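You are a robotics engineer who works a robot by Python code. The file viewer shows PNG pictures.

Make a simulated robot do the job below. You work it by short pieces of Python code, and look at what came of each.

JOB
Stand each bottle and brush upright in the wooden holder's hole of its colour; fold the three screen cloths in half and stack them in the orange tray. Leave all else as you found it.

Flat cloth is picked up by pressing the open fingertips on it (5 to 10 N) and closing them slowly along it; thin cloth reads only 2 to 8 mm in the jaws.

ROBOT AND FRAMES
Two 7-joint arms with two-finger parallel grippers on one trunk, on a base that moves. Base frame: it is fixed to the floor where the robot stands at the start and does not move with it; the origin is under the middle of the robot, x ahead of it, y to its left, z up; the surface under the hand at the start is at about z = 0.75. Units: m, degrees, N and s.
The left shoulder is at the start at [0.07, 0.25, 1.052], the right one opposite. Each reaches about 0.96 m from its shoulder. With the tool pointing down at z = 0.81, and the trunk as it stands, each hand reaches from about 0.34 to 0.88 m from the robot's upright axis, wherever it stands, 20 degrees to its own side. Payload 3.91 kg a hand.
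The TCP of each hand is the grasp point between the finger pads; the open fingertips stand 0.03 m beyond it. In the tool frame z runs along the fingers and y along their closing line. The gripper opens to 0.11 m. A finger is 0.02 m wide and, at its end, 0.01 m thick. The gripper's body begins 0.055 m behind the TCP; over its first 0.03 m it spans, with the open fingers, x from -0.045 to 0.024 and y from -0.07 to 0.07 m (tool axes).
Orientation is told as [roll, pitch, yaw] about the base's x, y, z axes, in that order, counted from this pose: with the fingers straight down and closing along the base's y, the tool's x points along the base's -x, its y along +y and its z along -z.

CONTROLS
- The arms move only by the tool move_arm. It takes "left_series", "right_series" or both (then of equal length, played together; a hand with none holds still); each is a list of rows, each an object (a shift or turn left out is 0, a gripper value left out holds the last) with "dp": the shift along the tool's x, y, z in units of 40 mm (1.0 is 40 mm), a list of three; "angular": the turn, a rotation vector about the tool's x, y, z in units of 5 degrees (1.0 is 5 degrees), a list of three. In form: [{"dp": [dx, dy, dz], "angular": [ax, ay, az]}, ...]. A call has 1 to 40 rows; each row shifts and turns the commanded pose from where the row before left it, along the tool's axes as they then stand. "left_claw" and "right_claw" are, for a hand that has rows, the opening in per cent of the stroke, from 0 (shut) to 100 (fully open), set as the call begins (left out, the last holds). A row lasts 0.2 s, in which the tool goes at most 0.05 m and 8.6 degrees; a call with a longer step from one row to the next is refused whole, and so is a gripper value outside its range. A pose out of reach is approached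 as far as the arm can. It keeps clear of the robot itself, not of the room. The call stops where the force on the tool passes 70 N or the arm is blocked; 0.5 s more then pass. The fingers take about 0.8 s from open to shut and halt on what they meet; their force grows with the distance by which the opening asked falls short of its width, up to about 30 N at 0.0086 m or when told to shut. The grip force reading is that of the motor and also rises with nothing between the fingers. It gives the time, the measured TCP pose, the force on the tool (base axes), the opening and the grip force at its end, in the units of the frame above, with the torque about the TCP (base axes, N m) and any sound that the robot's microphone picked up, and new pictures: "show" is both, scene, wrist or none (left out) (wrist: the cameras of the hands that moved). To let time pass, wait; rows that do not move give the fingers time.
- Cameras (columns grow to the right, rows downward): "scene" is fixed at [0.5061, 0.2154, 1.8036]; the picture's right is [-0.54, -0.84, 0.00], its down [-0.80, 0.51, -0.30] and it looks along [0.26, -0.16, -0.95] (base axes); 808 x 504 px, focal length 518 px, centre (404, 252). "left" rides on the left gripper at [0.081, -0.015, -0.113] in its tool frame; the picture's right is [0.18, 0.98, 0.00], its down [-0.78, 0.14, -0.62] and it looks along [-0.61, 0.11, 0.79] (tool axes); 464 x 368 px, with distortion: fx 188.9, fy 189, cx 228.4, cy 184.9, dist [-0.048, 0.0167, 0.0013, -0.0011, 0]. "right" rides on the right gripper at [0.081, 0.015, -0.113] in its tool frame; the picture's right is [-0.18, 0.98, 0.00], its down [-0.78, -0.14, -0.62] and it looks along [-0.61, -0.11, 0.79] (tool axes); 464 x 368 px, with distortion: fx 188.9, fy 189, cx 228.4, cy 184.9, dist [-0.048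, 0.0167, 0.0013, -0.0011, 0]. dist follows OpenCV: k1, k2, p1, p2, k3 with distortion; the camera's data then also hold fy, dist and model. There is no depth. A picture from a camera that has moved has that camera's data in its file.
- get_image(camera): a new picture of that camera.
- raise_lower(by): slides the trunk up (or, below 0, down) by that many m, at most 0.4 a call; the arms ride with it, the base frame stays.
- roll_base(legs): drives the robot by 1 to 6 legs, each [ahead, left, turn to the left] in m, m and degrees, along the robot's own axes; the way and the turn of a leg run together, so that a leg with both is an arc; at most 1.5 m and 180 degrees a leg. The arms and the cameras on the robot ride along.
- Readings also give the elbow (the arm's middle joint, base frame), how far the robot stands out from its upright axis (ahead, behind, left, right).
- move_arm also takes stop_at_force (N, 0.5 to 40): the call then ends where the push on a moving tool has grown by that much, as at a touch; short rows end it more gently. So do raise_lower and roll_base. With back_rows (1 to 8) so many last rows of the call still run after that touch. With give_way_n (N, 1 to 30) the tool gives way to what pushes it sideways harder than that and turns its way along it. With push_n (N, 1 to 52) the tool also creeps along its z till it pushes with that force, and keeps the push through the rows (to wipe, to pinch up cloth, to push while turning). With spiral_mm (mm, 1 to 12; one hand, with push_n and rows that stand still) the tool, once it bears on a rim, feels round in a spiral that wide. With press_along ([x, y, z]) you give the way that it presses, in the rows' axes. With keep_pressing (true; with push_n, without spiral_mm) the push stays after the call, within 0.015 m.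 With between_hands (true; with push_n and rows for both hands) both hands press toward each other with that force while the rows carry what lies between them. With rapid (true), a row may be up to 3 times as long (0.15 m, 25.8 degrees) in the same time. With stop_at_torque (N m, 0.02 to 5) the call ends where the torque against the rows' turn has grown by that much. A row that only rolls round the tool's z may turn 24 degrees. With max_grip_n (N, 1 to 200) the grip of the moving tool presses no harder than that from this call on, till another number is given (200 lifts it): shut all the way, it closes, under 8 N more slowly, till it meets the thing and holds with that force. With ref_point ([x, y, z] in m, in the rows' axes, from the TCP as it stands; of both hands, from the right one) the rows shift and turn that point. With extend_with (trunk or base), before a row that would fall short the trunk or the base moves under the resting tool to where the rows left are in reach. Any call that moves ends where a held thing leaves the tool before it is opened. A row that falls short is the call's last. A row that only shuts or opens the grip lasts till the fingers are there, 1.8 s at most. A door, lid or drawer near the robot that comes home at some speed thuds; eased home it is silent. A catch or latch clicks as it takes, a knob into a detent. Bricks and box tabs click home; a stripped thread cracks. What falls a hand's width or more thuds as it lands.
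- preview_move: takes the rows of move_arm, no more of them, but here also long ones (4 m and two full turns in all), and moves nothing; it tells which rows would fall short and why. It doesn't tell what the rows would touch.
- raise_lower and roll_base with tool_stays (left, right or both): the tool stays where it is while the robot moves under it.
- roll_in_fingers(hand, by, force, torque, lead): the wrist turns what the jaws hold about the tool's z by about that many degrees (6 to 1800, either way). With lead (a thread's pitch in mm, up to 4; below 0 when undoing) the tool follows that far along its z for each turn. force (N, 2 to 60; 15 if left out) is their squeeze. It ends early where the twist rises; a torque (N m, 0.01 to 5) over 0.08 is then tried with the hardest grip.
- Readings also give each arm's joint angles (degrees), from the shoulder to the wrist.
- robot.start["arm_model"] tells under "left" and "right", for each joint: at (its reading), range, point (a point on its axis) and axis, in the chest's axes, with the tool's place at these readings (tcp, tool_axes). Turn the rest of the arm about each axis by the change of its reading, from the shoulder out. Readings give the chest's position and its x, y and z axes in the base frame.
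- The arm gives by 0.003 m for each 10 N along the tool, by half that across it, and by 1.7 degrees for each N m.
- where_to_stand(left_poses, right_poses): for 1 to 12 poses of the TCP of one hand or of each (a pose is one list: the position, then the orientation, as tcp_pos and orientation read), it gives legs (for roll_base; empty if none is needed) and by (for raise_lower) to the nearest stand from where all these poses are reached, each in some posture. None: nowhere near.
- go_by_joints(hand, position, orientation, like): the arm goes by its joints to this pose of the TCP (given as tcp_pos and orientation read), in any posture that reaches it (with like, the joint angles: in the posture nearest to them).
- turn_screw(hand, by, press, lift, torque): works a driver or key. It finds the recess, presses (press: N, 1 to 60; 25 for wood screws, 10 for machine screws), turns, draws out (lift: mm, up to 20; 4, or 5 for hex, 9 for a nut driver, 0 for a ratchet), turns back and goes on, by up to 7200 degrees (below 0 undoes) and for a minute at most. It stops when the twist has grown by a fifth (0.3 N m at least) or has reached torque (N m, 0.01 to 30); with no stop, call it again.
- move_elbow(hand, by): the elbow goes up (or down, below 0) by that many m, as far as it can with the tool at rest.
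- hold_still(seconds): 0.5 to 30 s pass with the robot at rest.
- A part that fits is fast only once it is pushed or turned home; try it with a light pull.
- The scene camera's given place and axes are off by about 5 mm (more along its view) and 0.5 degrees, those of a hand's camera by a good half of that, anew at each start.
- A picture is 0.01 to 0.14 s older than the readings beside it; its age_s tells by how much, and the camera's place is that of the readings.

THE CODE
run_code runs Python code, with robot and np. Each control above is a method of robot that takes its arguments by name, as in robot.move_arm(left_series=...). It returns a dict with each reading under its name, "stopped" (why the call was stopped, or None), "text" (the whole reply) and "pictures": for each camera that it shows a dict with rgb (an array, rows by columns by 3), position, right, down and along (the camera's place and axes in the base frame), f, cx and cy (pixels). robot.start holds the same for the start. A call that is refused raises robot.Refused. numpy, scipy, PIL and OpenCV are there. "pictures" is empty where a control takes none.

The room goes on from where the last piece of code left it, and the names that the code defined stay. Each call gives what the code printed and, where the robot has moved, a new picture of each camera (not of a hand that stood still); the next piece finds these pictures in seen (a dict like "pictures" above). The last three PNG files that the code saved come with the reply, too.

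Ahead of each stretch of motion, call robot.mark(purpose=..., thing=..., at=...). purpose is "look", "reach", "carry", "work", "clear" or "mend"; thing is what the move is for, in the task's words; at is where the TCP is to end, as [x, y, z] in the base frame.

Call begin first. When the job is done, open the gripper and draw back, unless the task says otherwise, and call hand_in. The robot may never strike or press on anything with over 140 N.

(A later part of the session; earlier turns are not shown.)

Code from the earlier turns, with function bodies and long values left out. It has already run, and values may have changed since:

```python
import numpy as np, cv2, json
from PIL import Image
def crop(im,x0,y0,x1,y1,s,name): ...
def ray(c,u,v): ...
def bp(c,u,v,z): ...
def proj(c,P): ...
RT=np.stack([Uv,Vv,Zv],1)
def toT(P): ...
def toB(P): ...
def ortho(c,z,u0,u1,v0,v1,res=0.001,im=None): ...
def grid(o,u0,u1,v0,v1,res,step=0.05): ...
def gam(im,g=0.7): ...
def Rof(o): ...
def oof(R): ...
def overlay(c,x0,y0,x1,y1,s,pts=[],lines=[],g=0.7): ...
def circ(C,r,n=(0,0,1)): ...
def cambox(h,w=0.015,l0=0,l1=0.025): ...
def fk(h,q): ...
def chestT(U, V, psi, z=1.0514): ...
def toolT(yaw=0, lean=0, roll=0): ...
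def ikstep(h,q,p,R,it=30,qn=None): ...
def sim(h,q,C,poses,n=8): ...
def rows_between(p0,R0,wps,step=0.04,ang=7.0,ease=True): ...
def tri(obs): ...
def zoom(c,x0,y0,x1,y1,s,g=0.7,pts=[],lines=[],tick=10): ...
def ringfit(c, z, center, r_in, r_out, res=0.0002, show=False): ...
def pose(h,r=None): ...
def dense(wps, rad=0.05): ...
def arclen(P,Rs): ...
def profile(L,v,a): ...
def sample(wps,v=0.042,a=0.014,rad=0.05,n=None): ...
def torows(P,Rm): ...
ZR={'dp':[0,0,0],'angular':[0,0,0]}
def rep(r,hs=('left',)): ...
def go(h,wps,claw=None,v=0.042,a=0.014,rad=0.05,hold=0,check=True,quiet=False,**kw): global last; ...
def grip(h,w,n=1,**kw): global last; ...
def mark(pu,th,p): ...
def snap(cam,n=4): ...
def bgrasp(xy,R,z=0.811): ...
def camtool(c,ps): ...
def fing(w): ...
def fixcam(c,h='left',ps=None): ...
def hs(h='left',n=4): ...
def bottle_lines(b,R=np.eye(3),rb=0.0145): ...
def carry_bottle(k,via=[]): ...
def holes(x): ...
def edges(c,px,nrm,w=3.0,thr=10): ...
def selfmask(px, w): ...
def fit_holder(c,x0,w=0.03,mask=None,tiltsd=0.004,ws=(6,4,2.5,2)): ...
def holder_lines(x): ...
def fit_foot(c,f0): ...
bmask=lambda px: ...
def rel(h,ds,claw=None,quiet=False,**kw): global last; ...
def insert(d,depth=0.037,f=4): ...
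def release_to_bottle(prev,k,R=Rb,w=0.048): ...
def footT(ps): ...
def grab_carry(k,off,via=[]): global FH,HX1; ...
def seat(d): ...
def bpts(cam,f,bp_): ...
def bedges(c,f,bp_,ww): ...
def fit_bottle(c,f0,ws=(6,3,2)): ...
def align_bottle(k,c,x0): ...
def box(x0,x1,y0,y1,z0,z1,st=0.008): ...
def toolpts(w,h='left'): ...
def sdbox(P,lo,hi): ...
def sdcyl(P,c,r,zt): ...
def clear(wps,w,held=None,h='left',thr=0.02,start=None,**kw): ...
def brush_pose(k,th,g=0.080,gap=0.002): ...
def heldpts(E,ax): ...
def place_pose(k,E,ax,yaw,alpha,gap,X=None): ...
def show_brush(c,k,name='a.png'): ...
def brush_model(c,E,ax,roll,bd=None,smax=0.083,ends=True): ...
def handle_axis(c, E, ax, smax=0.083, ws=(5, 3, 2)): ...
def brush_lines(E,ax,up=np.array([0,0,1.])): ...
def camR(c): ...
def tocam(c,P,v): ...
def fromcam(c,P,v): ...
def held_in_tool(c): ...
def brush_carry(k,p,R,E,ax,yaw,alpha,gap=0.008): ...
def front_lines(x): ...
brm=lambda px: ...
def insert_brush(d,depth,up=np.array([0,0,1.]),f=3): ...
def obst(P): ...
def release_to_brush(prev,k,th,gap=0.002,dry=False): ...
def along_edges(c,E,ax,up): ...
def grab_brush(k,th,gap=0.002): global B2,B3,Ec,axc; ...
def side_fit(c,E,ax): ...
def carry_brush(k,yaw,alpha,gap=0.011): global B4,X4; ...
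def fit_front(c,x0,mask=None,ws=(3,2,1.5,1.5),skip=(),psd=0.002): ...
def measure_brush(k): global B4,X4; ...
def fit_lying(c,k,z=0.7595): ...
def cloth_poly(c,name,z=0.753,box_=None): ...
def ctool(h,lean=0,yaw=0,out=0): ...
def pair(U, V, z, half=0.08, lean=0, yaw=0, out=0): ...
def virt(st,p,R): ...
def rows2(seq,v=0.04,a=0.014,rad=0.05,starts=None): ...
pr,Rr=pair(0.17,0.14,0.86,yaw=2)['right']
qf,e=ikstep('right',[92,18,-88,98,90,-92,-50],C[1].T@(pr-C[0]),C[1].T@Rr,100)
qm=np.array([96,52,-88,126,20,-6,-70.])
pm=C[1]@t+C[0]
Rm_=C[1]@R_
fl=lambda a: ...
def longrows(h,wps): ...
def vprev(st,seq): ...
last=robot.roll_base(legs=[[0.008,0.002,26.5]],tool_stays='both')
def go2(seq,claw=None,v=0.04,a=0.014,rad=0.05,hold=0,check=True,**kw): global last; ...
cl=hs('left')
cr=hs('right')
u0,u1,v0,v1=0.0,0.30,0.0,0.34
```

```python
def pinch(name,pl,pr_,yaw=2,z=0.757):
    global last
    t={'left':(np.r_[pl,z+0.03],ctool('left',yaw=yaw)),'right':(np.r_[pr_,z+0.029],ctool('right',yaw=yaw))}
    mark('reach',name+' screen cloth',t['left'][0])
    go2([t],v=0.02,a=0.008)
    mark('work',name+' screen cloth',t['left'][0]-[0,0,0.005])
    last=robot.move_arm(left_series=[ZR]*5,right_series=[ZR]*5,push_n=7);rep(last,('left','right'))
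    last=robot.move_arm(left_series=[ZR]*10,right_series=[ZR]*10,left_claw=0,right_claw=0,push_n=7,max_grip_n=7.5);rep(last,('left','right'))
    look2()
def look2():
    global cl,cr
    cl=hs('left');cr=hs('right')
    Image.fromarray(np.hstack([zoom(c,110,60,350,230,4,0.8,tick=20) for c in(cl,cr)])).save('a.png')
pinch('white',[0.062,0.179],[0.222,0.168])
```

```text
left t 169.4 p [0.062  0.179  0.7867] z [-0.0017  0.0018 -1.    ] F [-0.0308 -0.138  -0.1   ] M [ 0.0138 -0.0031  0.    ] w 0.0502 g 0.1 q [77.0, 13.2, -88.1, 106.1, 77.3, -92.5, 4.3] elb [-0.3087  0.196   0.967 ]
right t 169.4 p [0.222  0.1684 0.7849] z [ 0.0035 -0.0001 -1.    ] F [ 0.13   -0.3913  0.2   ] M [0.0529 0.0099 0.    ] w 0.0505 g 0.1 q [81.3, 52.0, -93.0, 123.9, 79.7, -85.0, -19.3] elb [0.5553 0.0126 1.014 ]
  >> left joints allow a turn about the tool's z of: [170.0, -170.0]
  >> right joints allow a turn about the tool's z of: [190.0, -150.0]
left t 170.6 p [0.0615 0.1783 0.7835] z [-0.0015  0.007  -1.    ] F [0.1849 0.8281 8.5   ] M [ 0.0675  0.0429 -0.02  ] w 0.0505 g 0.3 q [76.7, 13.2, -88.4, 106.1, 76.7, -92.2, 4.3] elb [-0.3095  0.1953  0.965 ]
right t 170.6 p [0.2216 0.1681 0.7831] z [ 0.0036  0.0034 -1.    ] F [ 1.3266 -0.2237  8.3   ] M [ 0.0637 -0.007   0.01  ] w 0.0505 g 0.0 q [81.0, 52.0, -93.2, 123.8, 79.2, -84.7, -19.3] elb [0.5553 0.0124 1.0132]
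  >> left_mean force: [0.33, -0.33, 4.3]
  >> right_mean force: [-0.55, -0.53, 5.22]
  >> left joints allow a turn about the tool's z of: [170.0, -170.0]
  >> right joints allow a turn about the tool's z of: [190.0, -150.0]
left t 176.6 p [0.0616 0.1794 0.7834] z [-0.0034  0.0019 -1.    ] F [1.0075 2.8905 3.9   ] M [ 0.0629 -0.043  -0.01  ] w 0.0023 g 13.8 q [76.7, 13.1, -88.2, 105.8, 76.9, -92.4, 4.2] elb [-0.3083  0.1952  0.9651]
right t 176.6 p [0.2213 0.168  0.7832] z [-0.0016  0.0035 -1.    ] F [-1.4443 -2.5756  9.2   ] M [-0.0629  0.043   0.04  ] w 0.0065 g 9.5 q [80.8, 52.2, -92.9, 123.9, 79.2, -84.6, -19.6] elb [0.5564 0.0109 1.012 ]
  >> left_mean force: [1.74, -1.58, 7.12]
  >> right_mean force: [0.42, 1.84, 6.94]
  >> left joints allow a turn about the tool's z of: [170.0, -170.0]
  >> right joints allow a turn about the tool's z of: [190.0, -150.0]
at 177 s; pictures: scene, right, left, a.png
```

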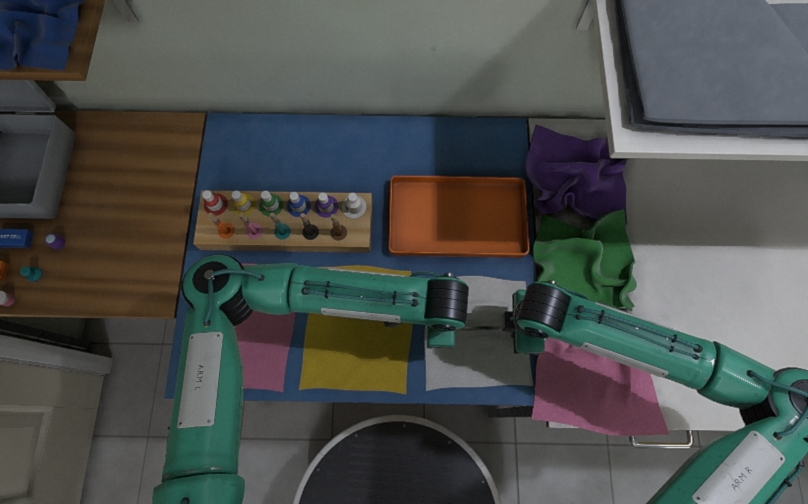

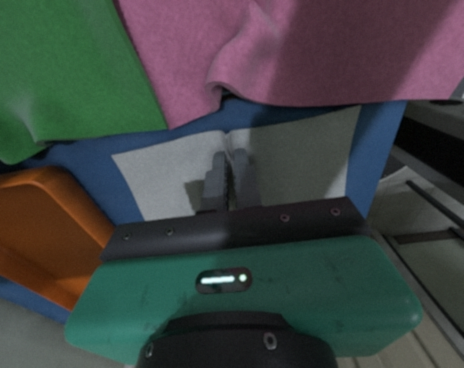

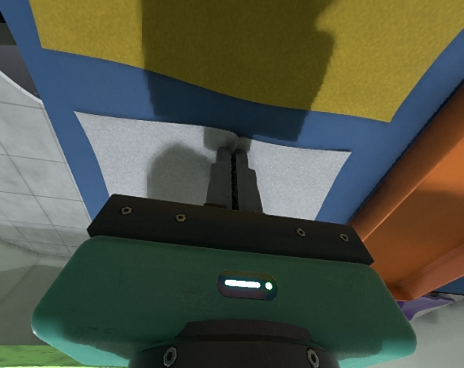

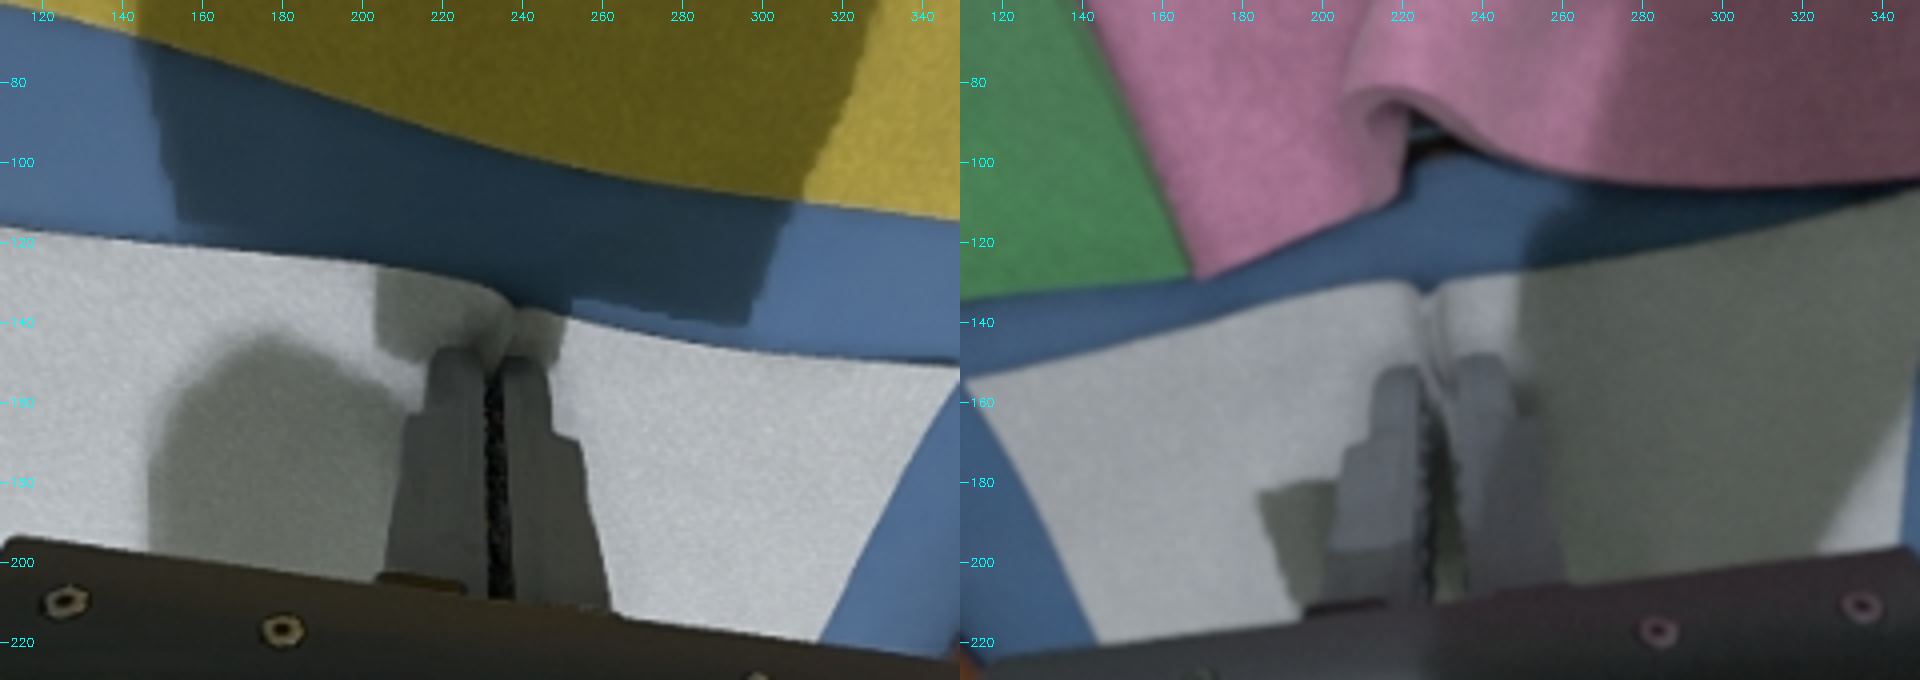

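```python
def orth2(z=0.751,u0=0.0,u1=0.30,v0=0.0,v1=0.34,name='b.png'):
    Image.fromarray(np.hstack([grid(gam(ortho(c,z,u0,u1,v0,v1,0.0005),0.8),u0,u1,v0,v1,0.0005,0.05) for c in(cl,cr)])).save(name)
orth2()
def shift2(ds,**kw):
    P={h:pose(h) for h in('left','right')}
    return go2([{h:(P[h][0]+np.array(d),P[h][1]) for h in P} for d in ds],**kw)
last=robot.move_arm(left_series=[ZR]*2,right_series=[ZR]*2,left_claw=0,right_claw=0,max_grip_n=25);rep(last,('left','right'))
mark('work','white screen cloth',pose('left')[0]+[0,0,0.135])
shift2([[0,0,0.135]],v=0.016,a=0.005)
look2()
zoom(snap('scene'),400,240,600,420,5,0.8).save('c.png')
```

```text
left t 177.3 p [0.0617 0.1795 0.7833] z [-0.0034  0.0036 -1.    ] F [0.6605 1.0118 5.7   ] M [-0.0222 -0.0023  0.    ] w 0.0023 g 30.4 q [76.7, 13.1, -88.2, 105.9, 76.8, -92.4, 4.2] elb [-0.3083  0.1952  0.9651]
right t 177.3 p [0.2211 0.168  0.7832] z [ 0.0019  0.0052 -1.    ] F [-1.3266  0.2237  7.9   ] M [0.0346 0.0575 0.05  ] w 0.0027 g 30.3 q [80.8, 52.1, -92.9, 124.0, 79.1, -84.7, -19.2] elb [0.5557 0.0116 1.012 ]
  >> left_mean force: [1.25, -1.4, 5.78]
  >> right_mean force: [0.47, 1.67, 7.88]
  >> left joints allow a turn about the tool's z of: [170.0, -170.0]
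  >> right joints allow a turn about the tool's z of: [190.0, -150.0]
left t 180.0 p [0.062  0.1795 0.9158] z [-0.0017  0.0001 -1.    ] F [ 1.7179 -0.0937 -0.2   ] M [-0.0146 -0.033  -0.01  ] w 0.0023 g 29.9 q [89.4, 12.6, -81.6, 106.7, 91.6, -98.2, 6.1] elb [-0.3042  0.2058  1.0551]
right t 180.0 p [0.2218 0.1689 0.9153] z [ 0.0019  0.0034 -1.    ] F [-1.5263 -0.0216  0.5   ] M [0.0154 0.069  0.01  ] w 0.0027 g 30.1 q [92.8, 52.2, -84.5, 124.8, 95.4, -95.4, -18.8] elb [0.5565 0.0142 1.0707]
  >> left joints allow a turn about the tool's z of: [170.0, -170.0]
  >> right joints allow a turn about the tool's z of: [190.0, -150.0]
at 181 s; pictures: scene, right, left, b.png, a.png, c.png
```

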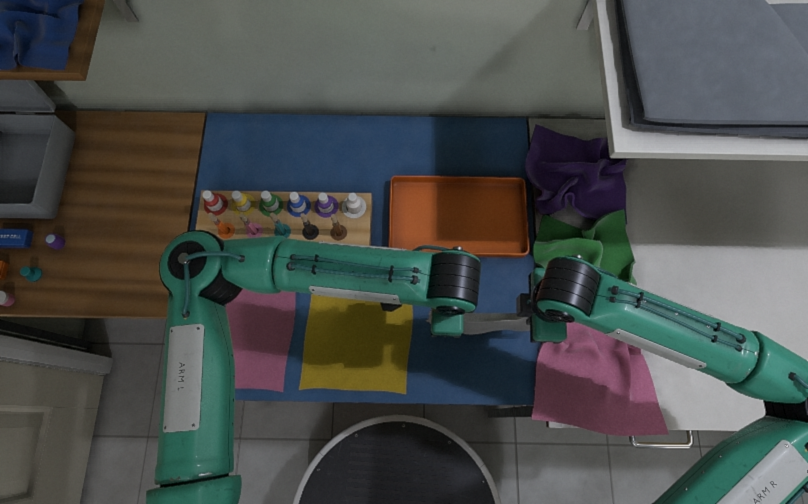

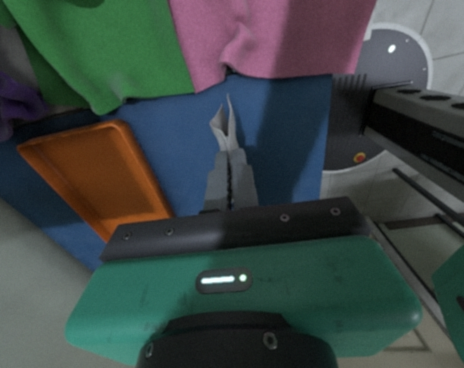

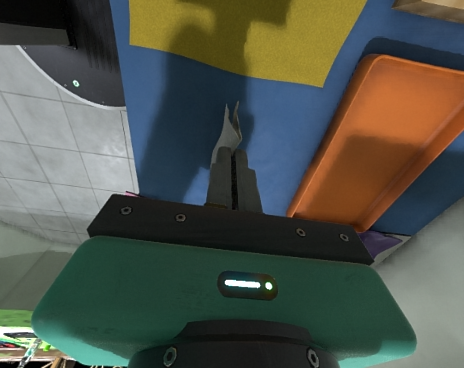

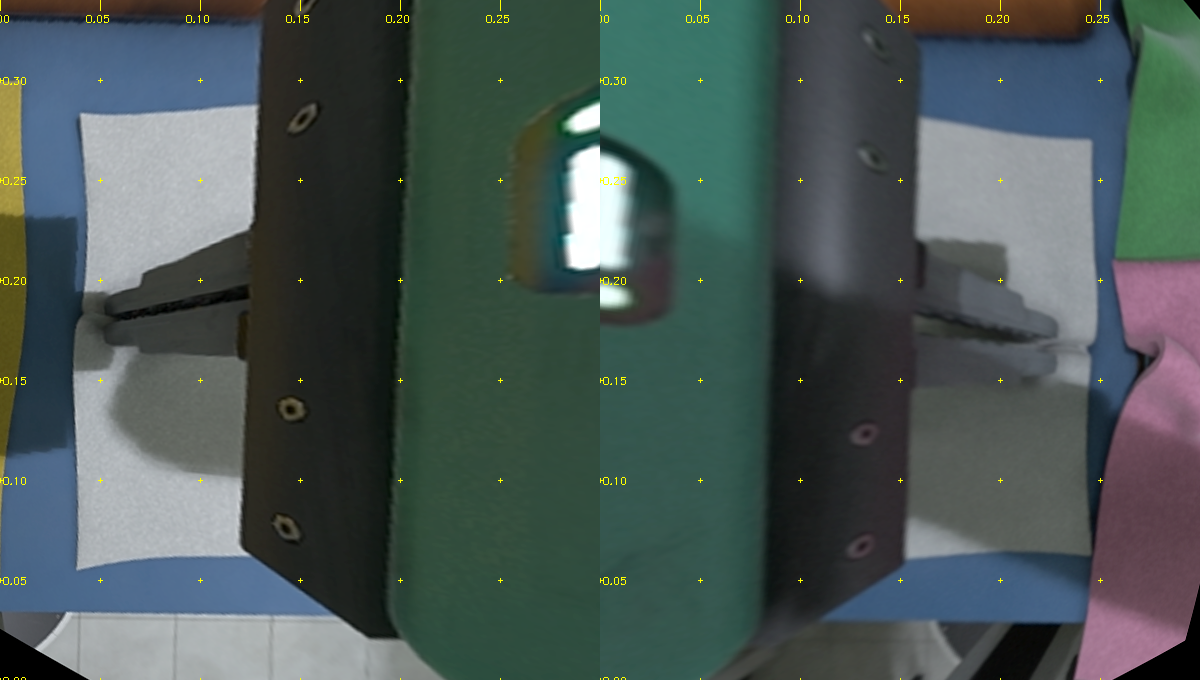

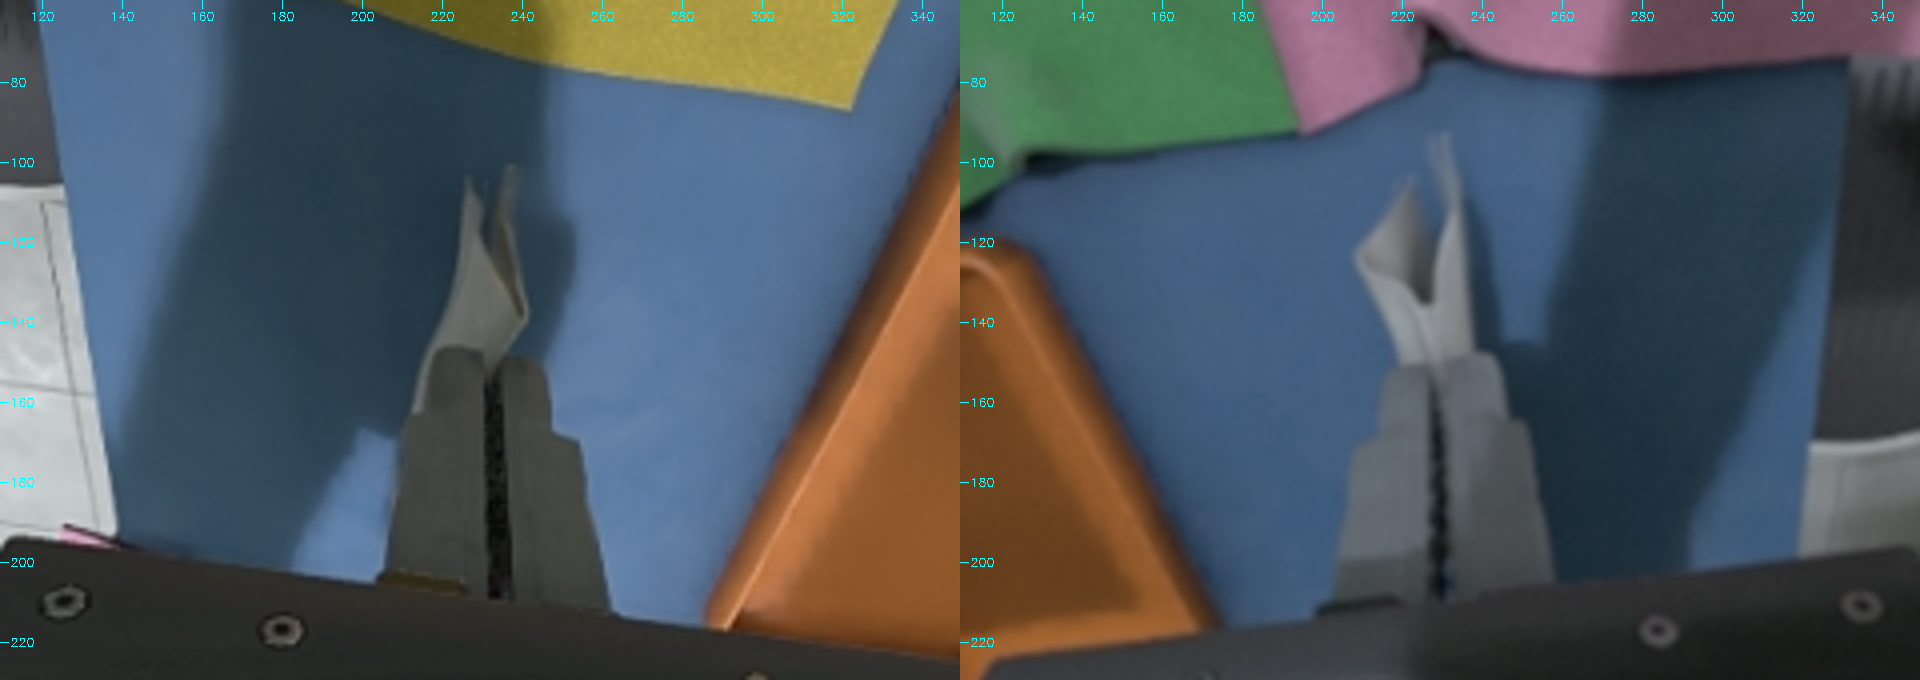

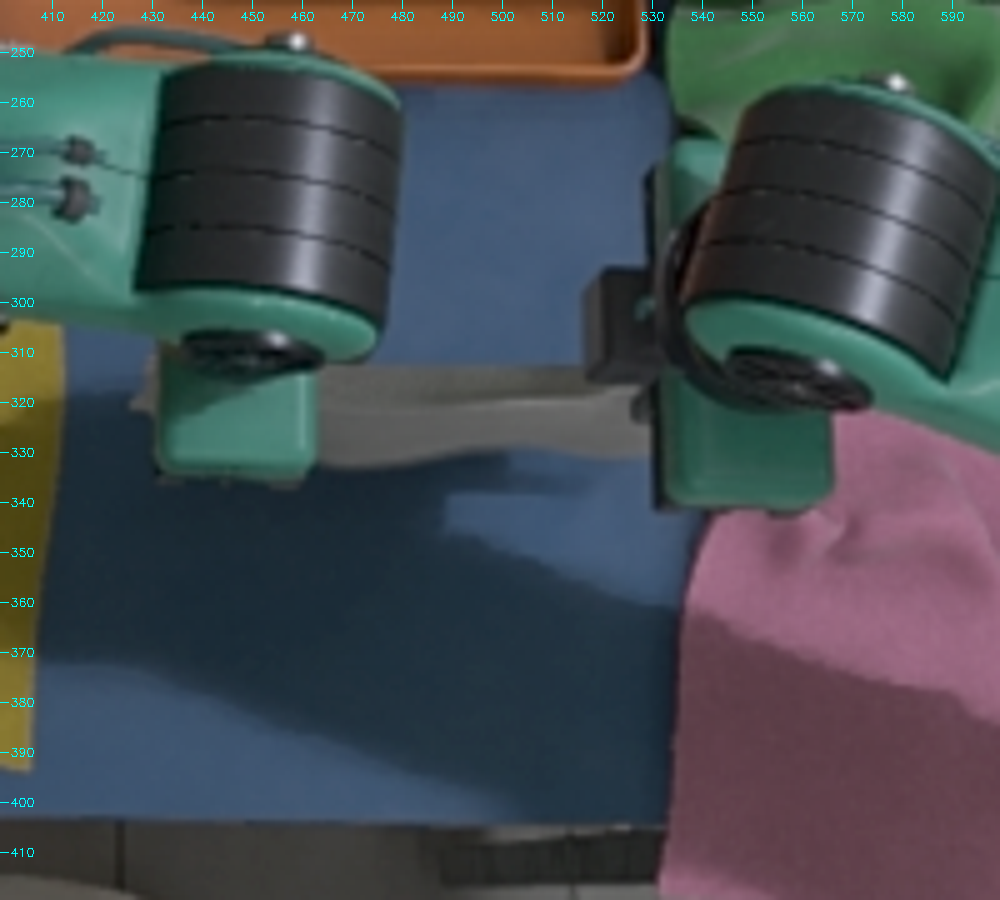

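```python
def tpair(U,V,z,lean=0,dist=0.159,dv=0.007,yaw=1.2):
    o={}
    for h,s in(('left',-1),('right',1)):
        R=ctool(h,lean,yaw);o[h]=(np.array([U+s*dist/2,V-s*dv/2,z])-0.03*R[:,2],R)
    return o
def lay(name,zend,Vend=0.465,via=[],dist=0.159):
    seq=via+[tpair(0.113,0.29,0.87,0,dist),tpair(0.111,0.385,0.835,-4,dist),tpair(0.111,Vend-0.015,zend+0.022,-8,dist),tpair(0.111,Vend,zend,-8,dist)]
    mark('carry',name+' screen cloth',seq[-1]['left'][0])
    go2(seq,v=0.022,a=0.005,rad=0.04)
    look2();zoom(snap('scene'),370,140,570,290,6,0.7).save('c.png')
lay('white',0.765)
```

```text
left t 186.2 p [0.0321 0.4717 0.794 ] z [-0.0036 -0.1391 -0.9903] F [ 0.0536 -0.0844  0.    ] M [-0.0031 -0.0138  0.    ] w 0.0023 g 29.8 q [83.1, -3.4, -85.4, 33.4, 86.9, -92.9, -51.0] elb [-0.1935  0.1992  1.009 ]
right t 186.2 p [0.19   0.4661 0.7941] z [-0.0029 -0.1426 -0.9898] F [-0.0844 -0.0536  0.7   ] M [0.0583 0.0015 0.    ] w 0.0027 g 30.2 q [84.4, 15.8, -89.8, 48.6, 90.9, -92.3, -59.8] elb [0.3511 0.1565 1.017 ]
  >> left joints allow a turn about the tool's z of: [120.0, -220.0]
  >> right joints allow a turn about the tool's z of: [230.0, -110.0]
at 186 s; pictures: scene, right, left, a.png, c.png
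```

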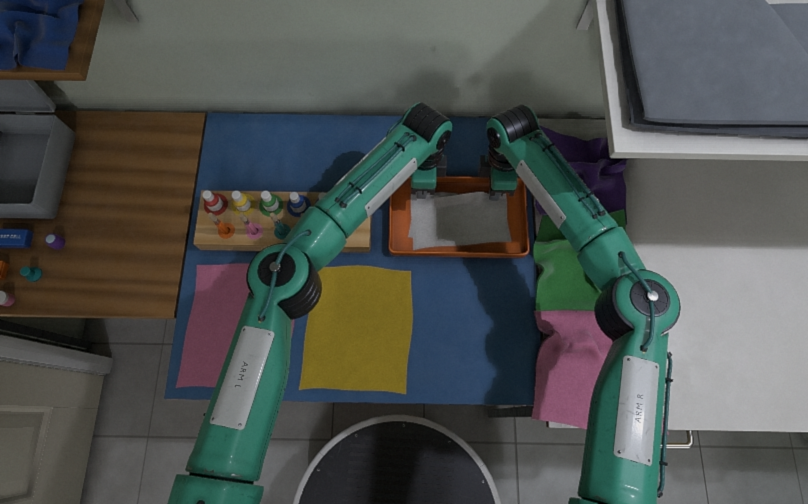

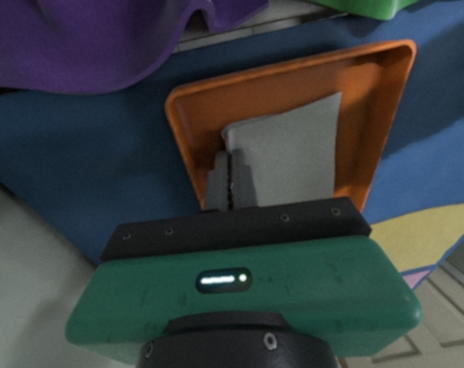

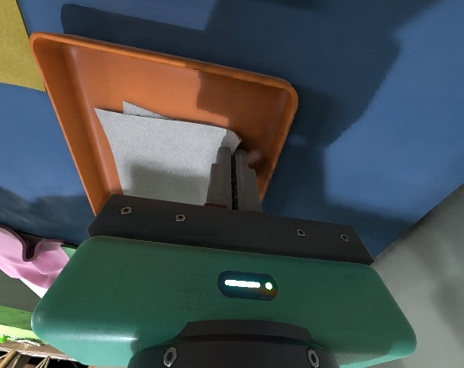

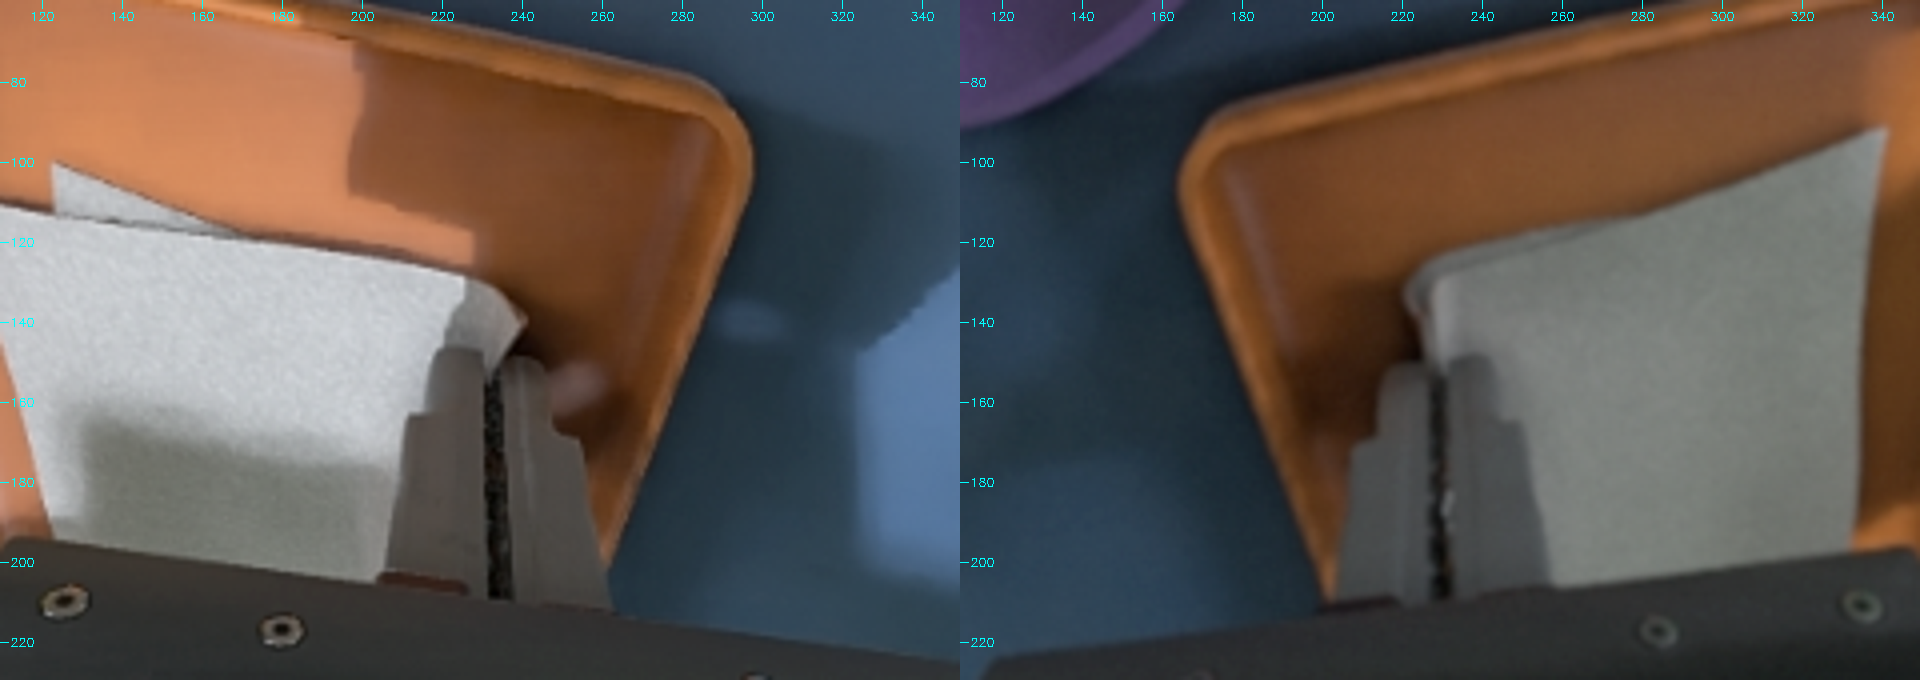

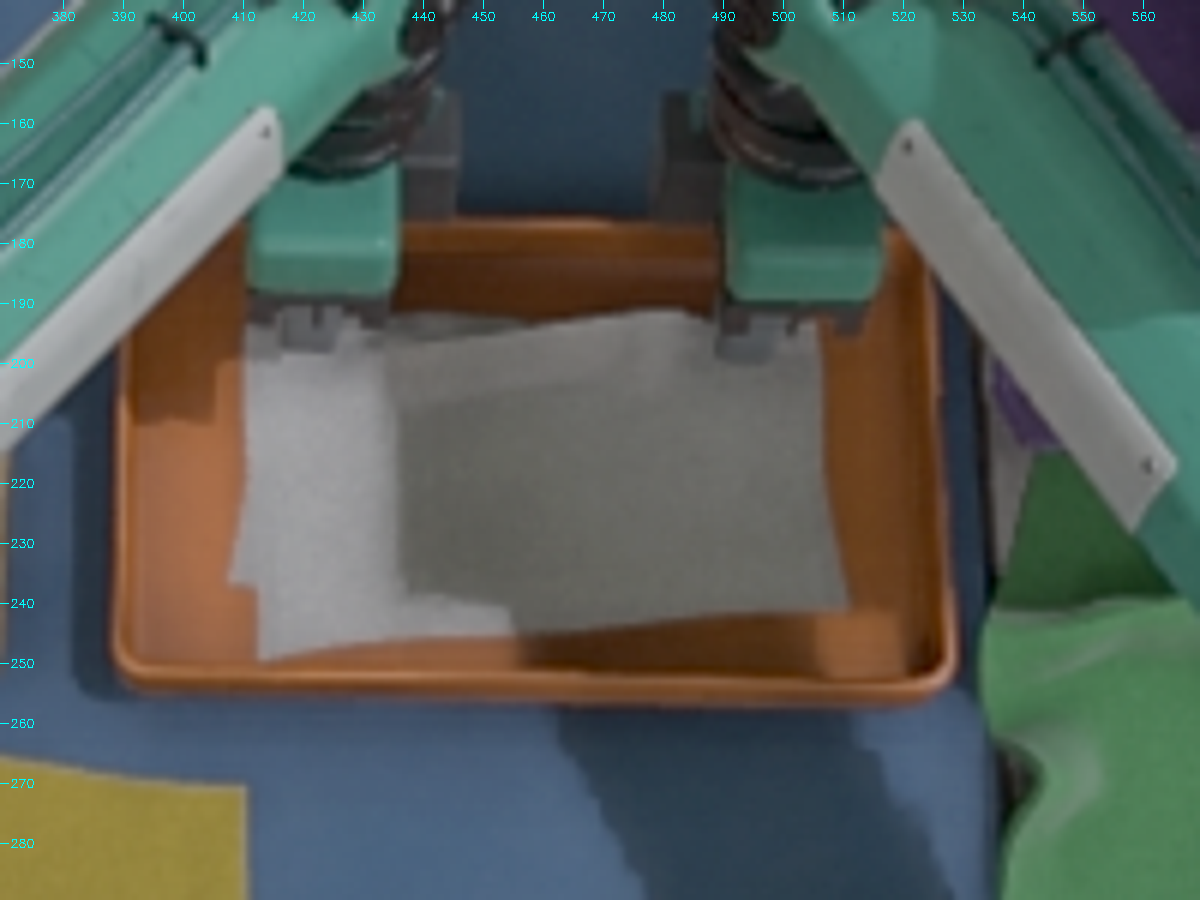

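```python
cl=hs('left',8);cr=hs('right',8)
def stretch(o,lo=2,hi=99.5):
    a,b=np.percentile(o,[lo,hi]);return np.clip((o.astype(float)-a)/(b-a)*255,0,255).astype(np.uint8)
v0,v1=0.31,0.51
A_=grid(stretch(ortho(cl,0.757,-0.02,0.12,v0,v1,0.0002)),-0.02,0.12,v0,v1,0.0002,0.02)
B_=grid(stretch(ortho(cr,0.755,0.11,0.25,v0,v1,0.0002)),0.11,0.25,v0,v1,0.0002,0.02)
Image.fromarray(np.hstack([A_,B_])).save('a.png')
```

```text
at 186 s; pictures: a.png
```

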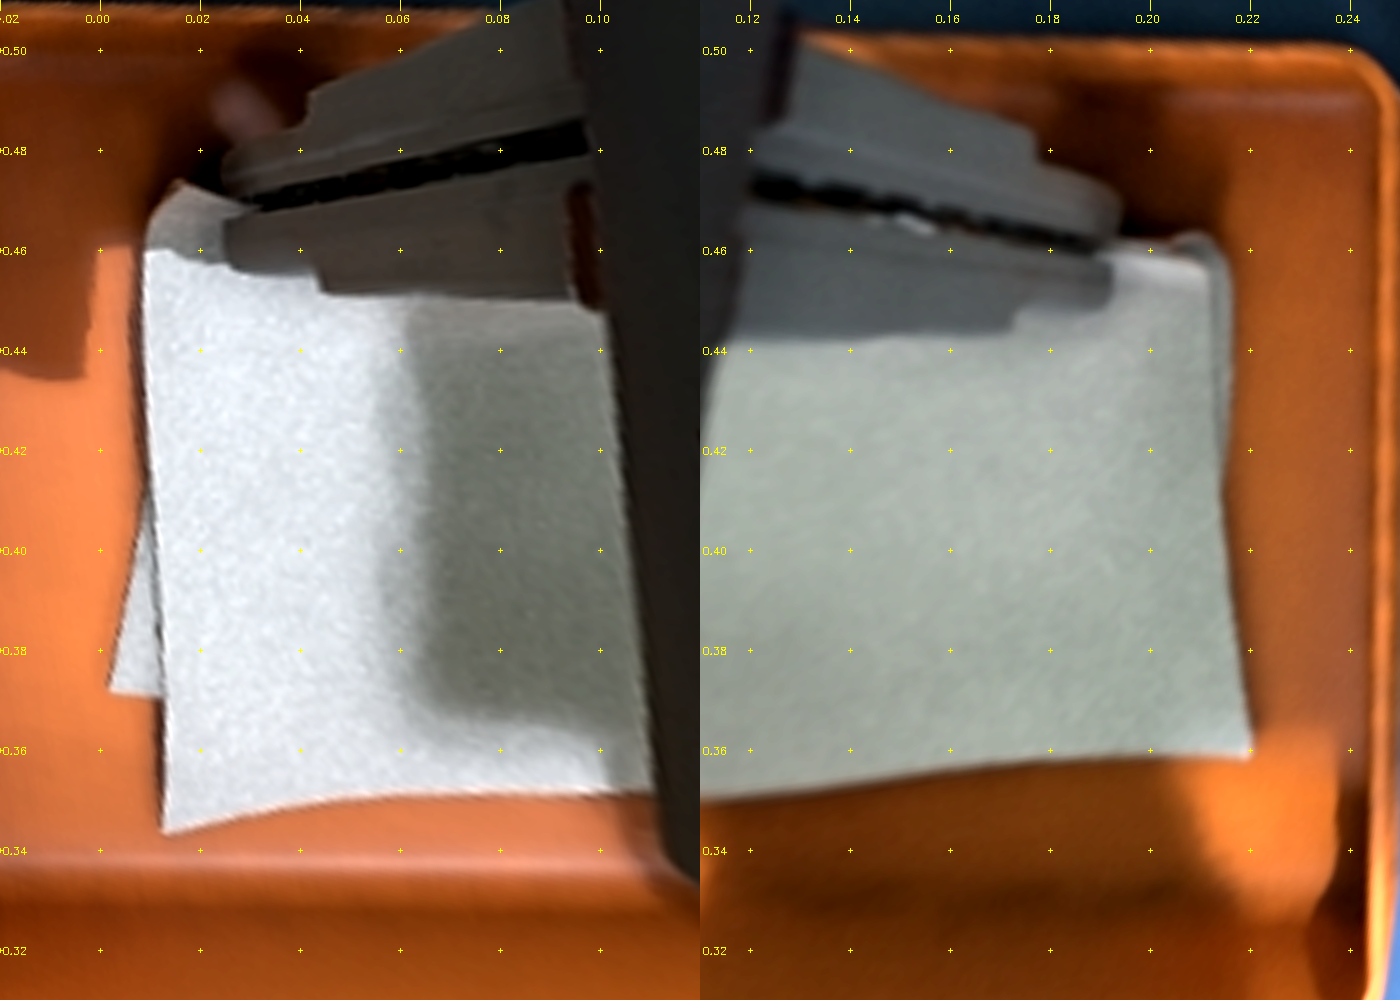

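```python
def shelfcheck(seq):
    C=(toT(last['chest position']),RT.T@np.array(last['chest axes']).T)
    P,Rm=sample([pose('right')]+[s['right'] for s in seq],0.02,0.01,0.04);q=np.array(last['right_joint angles']);m=(9,)
    for p,R in zip(P,Rm):
        q,e=ikstep('right',q,C[1].T@(p-C[0]),C[1].T@R);J_=fk('right',q)[2]@C[1].T+C[0]
        X=np.linspace(J_[3],J_[5],20);d=(sdbox(X,[0.278,0.334,1.148],[1,0.7,1.3])-0.05).min()
        if d<m[0]:m=(round(d,3),p,J_[3])
    print('shelf clearance',m)
seq=[tpair(0.111,0.478,0.83,12),tpair(0.111,0.490,0.895,35),tpair(0.111,0.445,0.855,30),tpair(0.111,0.385,0.795,18),tpair(0.111,0.361,0.765,14)]
shelfcheck(seq)
print(robot.preview_move(**rows2(seq,0.02,0.005,0.03))['text'],len(rows2(seq,0.02,0.005,0.03)['left_series']))
```

```text
shelf clearance (np.float64(0.036), array([0.1902, 0.4691, 0.9067]), array([0.4521, 0.1137, 1.0658]))
every row is in reach 24
at 186 s; pictures: scene
```

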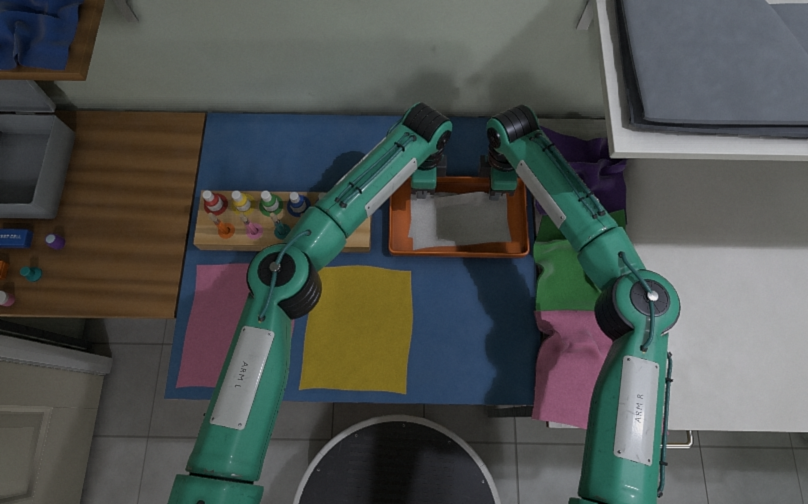

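```python
mark('mend','white screen cloth',seq[-1]['left'][0])
go2(seq[:2],v=0.022,a=0.005,rad=0.03)
look2();zoom(snap('scene'),370,140,570,290,6,0.7).save('c.png')
```

```text
left t 190.1 p [0.0311 0.4763 0.92  ] z [ 0.0157  0.5719 -0.8201] F [ 0.024   1.0814 -0.4   ] M [-0.1565 -0.052  -0.04  ] w 0.0023 g 30.1 q [93.8, 13.2, -92.2, 77.4, 60.9, -76.2, -18.9] elb [-0.3081  0.2045  1.0811]
right t 190.1 p [0.1895 0.4691 0.9196] z [ 0.0114  0.5749 -0.8181] F [-0.2305 -0.3833  0.3   ] M [-0.0192  0.0115  0.03  ] w 0.0027 g 29.2 q [92.5, 33.2, -90.4, 87.8, 63.0, -70.1, -33.0] elb [0.4608 0.1054 1.071 ]
  >> left joints allow a turn about the tool's z of: [160.0, -240.0]
  >> right joints allow a turn about the tool's z of: [270.0, -140.0]
at 190 s; pictures: scene, right, left, a.png, c.png
```

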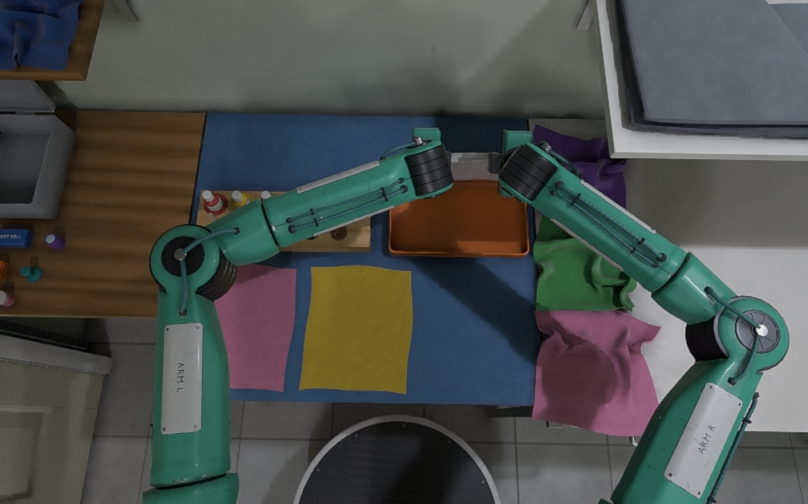

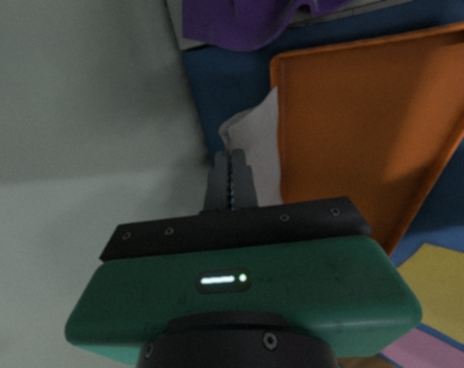

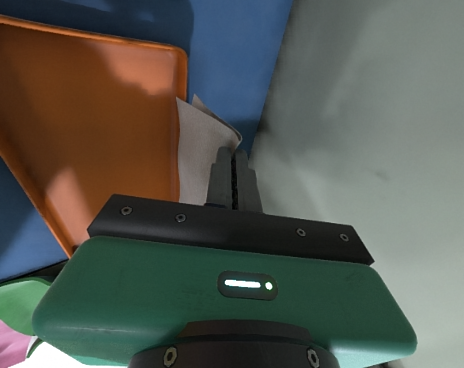

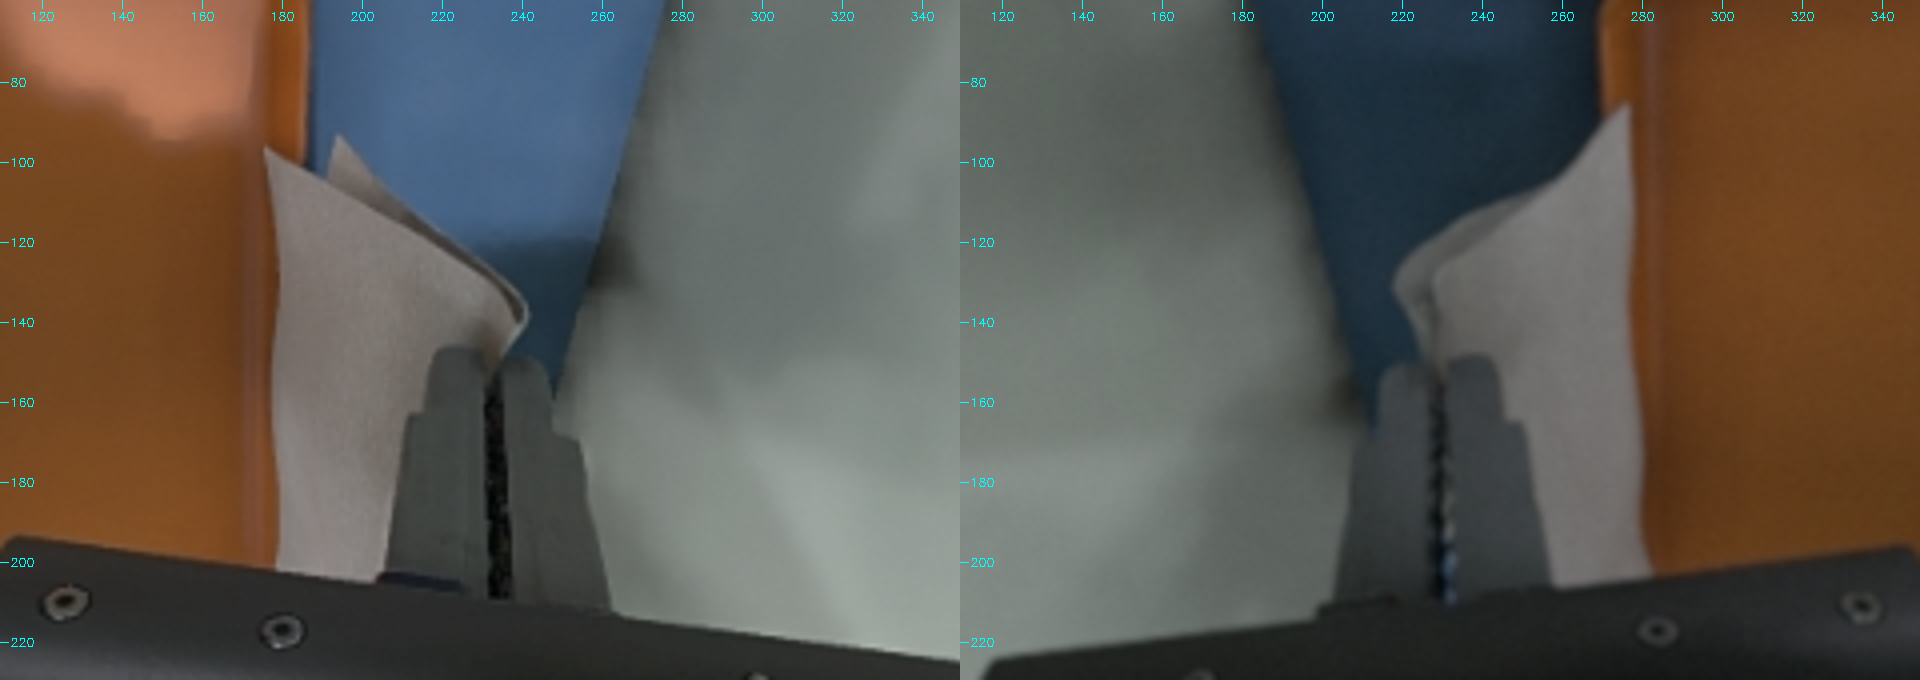

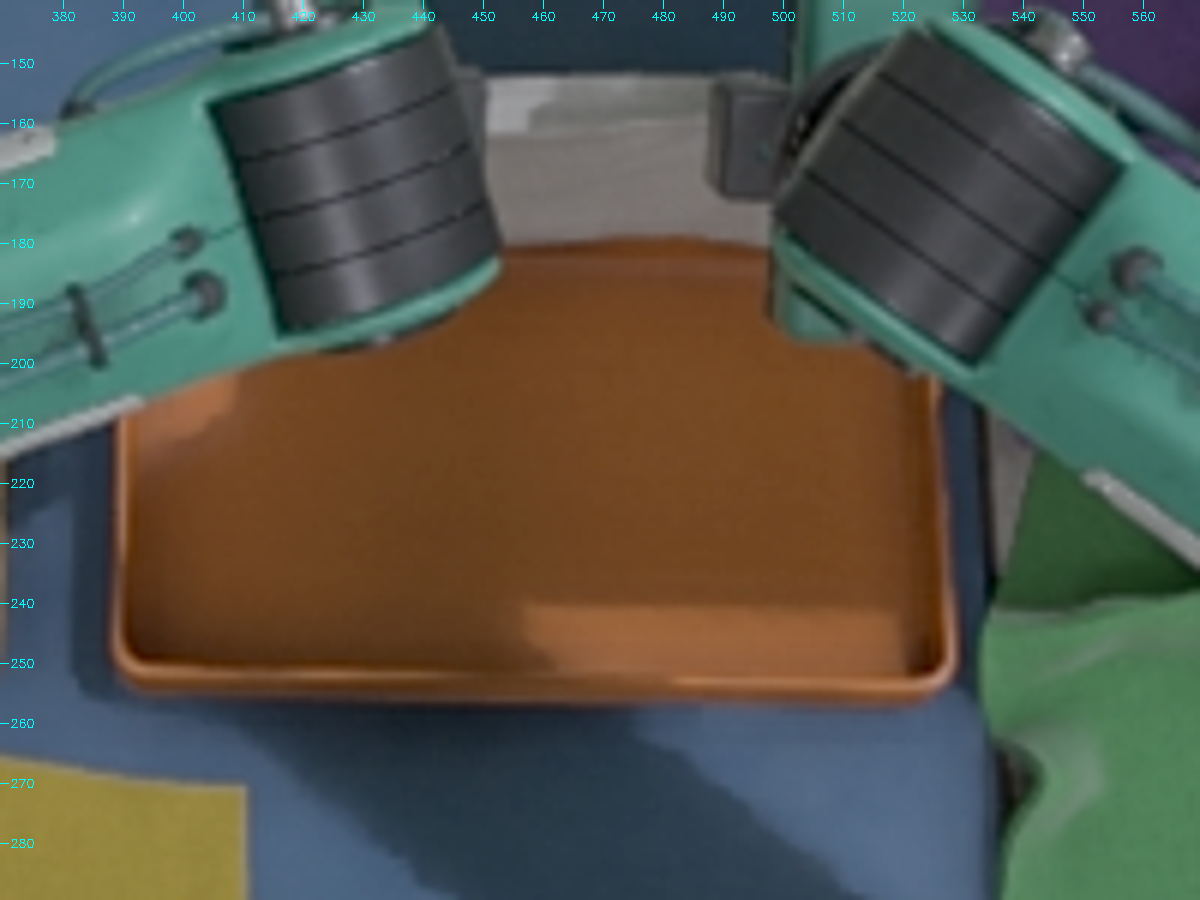

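```python
go2([tpair(0.111,0.445,0.86,30),tpair(0.111,0.385,0.80,18),tpair(0.111,0.360,0.765,14)],v=0.016,a=0.005,rad=0.03)
cl=hs('left',6);cr=hs('right',6)
def tray_view(name='a.png',zl=0.757,zr=0.755):
    v0,v1=0.31,0.51
    A_=grid(stretch(ortho(cl,zl,-0.02,0.12,v0,v1,0.0002)),-0.02,0.12,v0,v1,0.0002,0.02)
    B_=grid(stretch(ortho(cr,zr,0.11,0.25,v0,v1,0.0002)),0.11,0.25,v0,v1,0.0002,0.02)
    Image.fromarray(np.hstack([A_,B_])).save(name)
tray_view();zoom(snap('scene'),370,140,570,290,6,0.7).save('c.png')
```

```text
left t 193.4 p [0.0317 0.3569 0.795 ] z [ 0.      0.2471 -0.969 ] F [-0.0216  1.5263  3.3   ] M [-0.02   -0.0245 -0.01  ] w 0.0023 g 30.0 q [84.4, 15.3, -93.3, 87.8, 70.6, -81.8, -12.9] elb [-0.3233  0.202   1.016 ]
right t 193.4 p [0.1909 0.3487 0.7946] z [ 0.005   0.2419 -0.9703] F [-1.3427 -0.4973  0.8   ] M [ 0.069  -0.0154  0.01  ] w 0.0027 g 29.6 q [85.2, 38.0, -94.4, 98.9, 72.6, -76.2, -29.5] elb [0.4879 0.0848 1.0261]
  >> left joints allow a turn about the tool's z of: [160.0, -220.0]
  >> right joints allow a turn about the tool's z of: [210.0, -140.0]
at 193 s; pictures: scene, right, left, a.png, c.png
```

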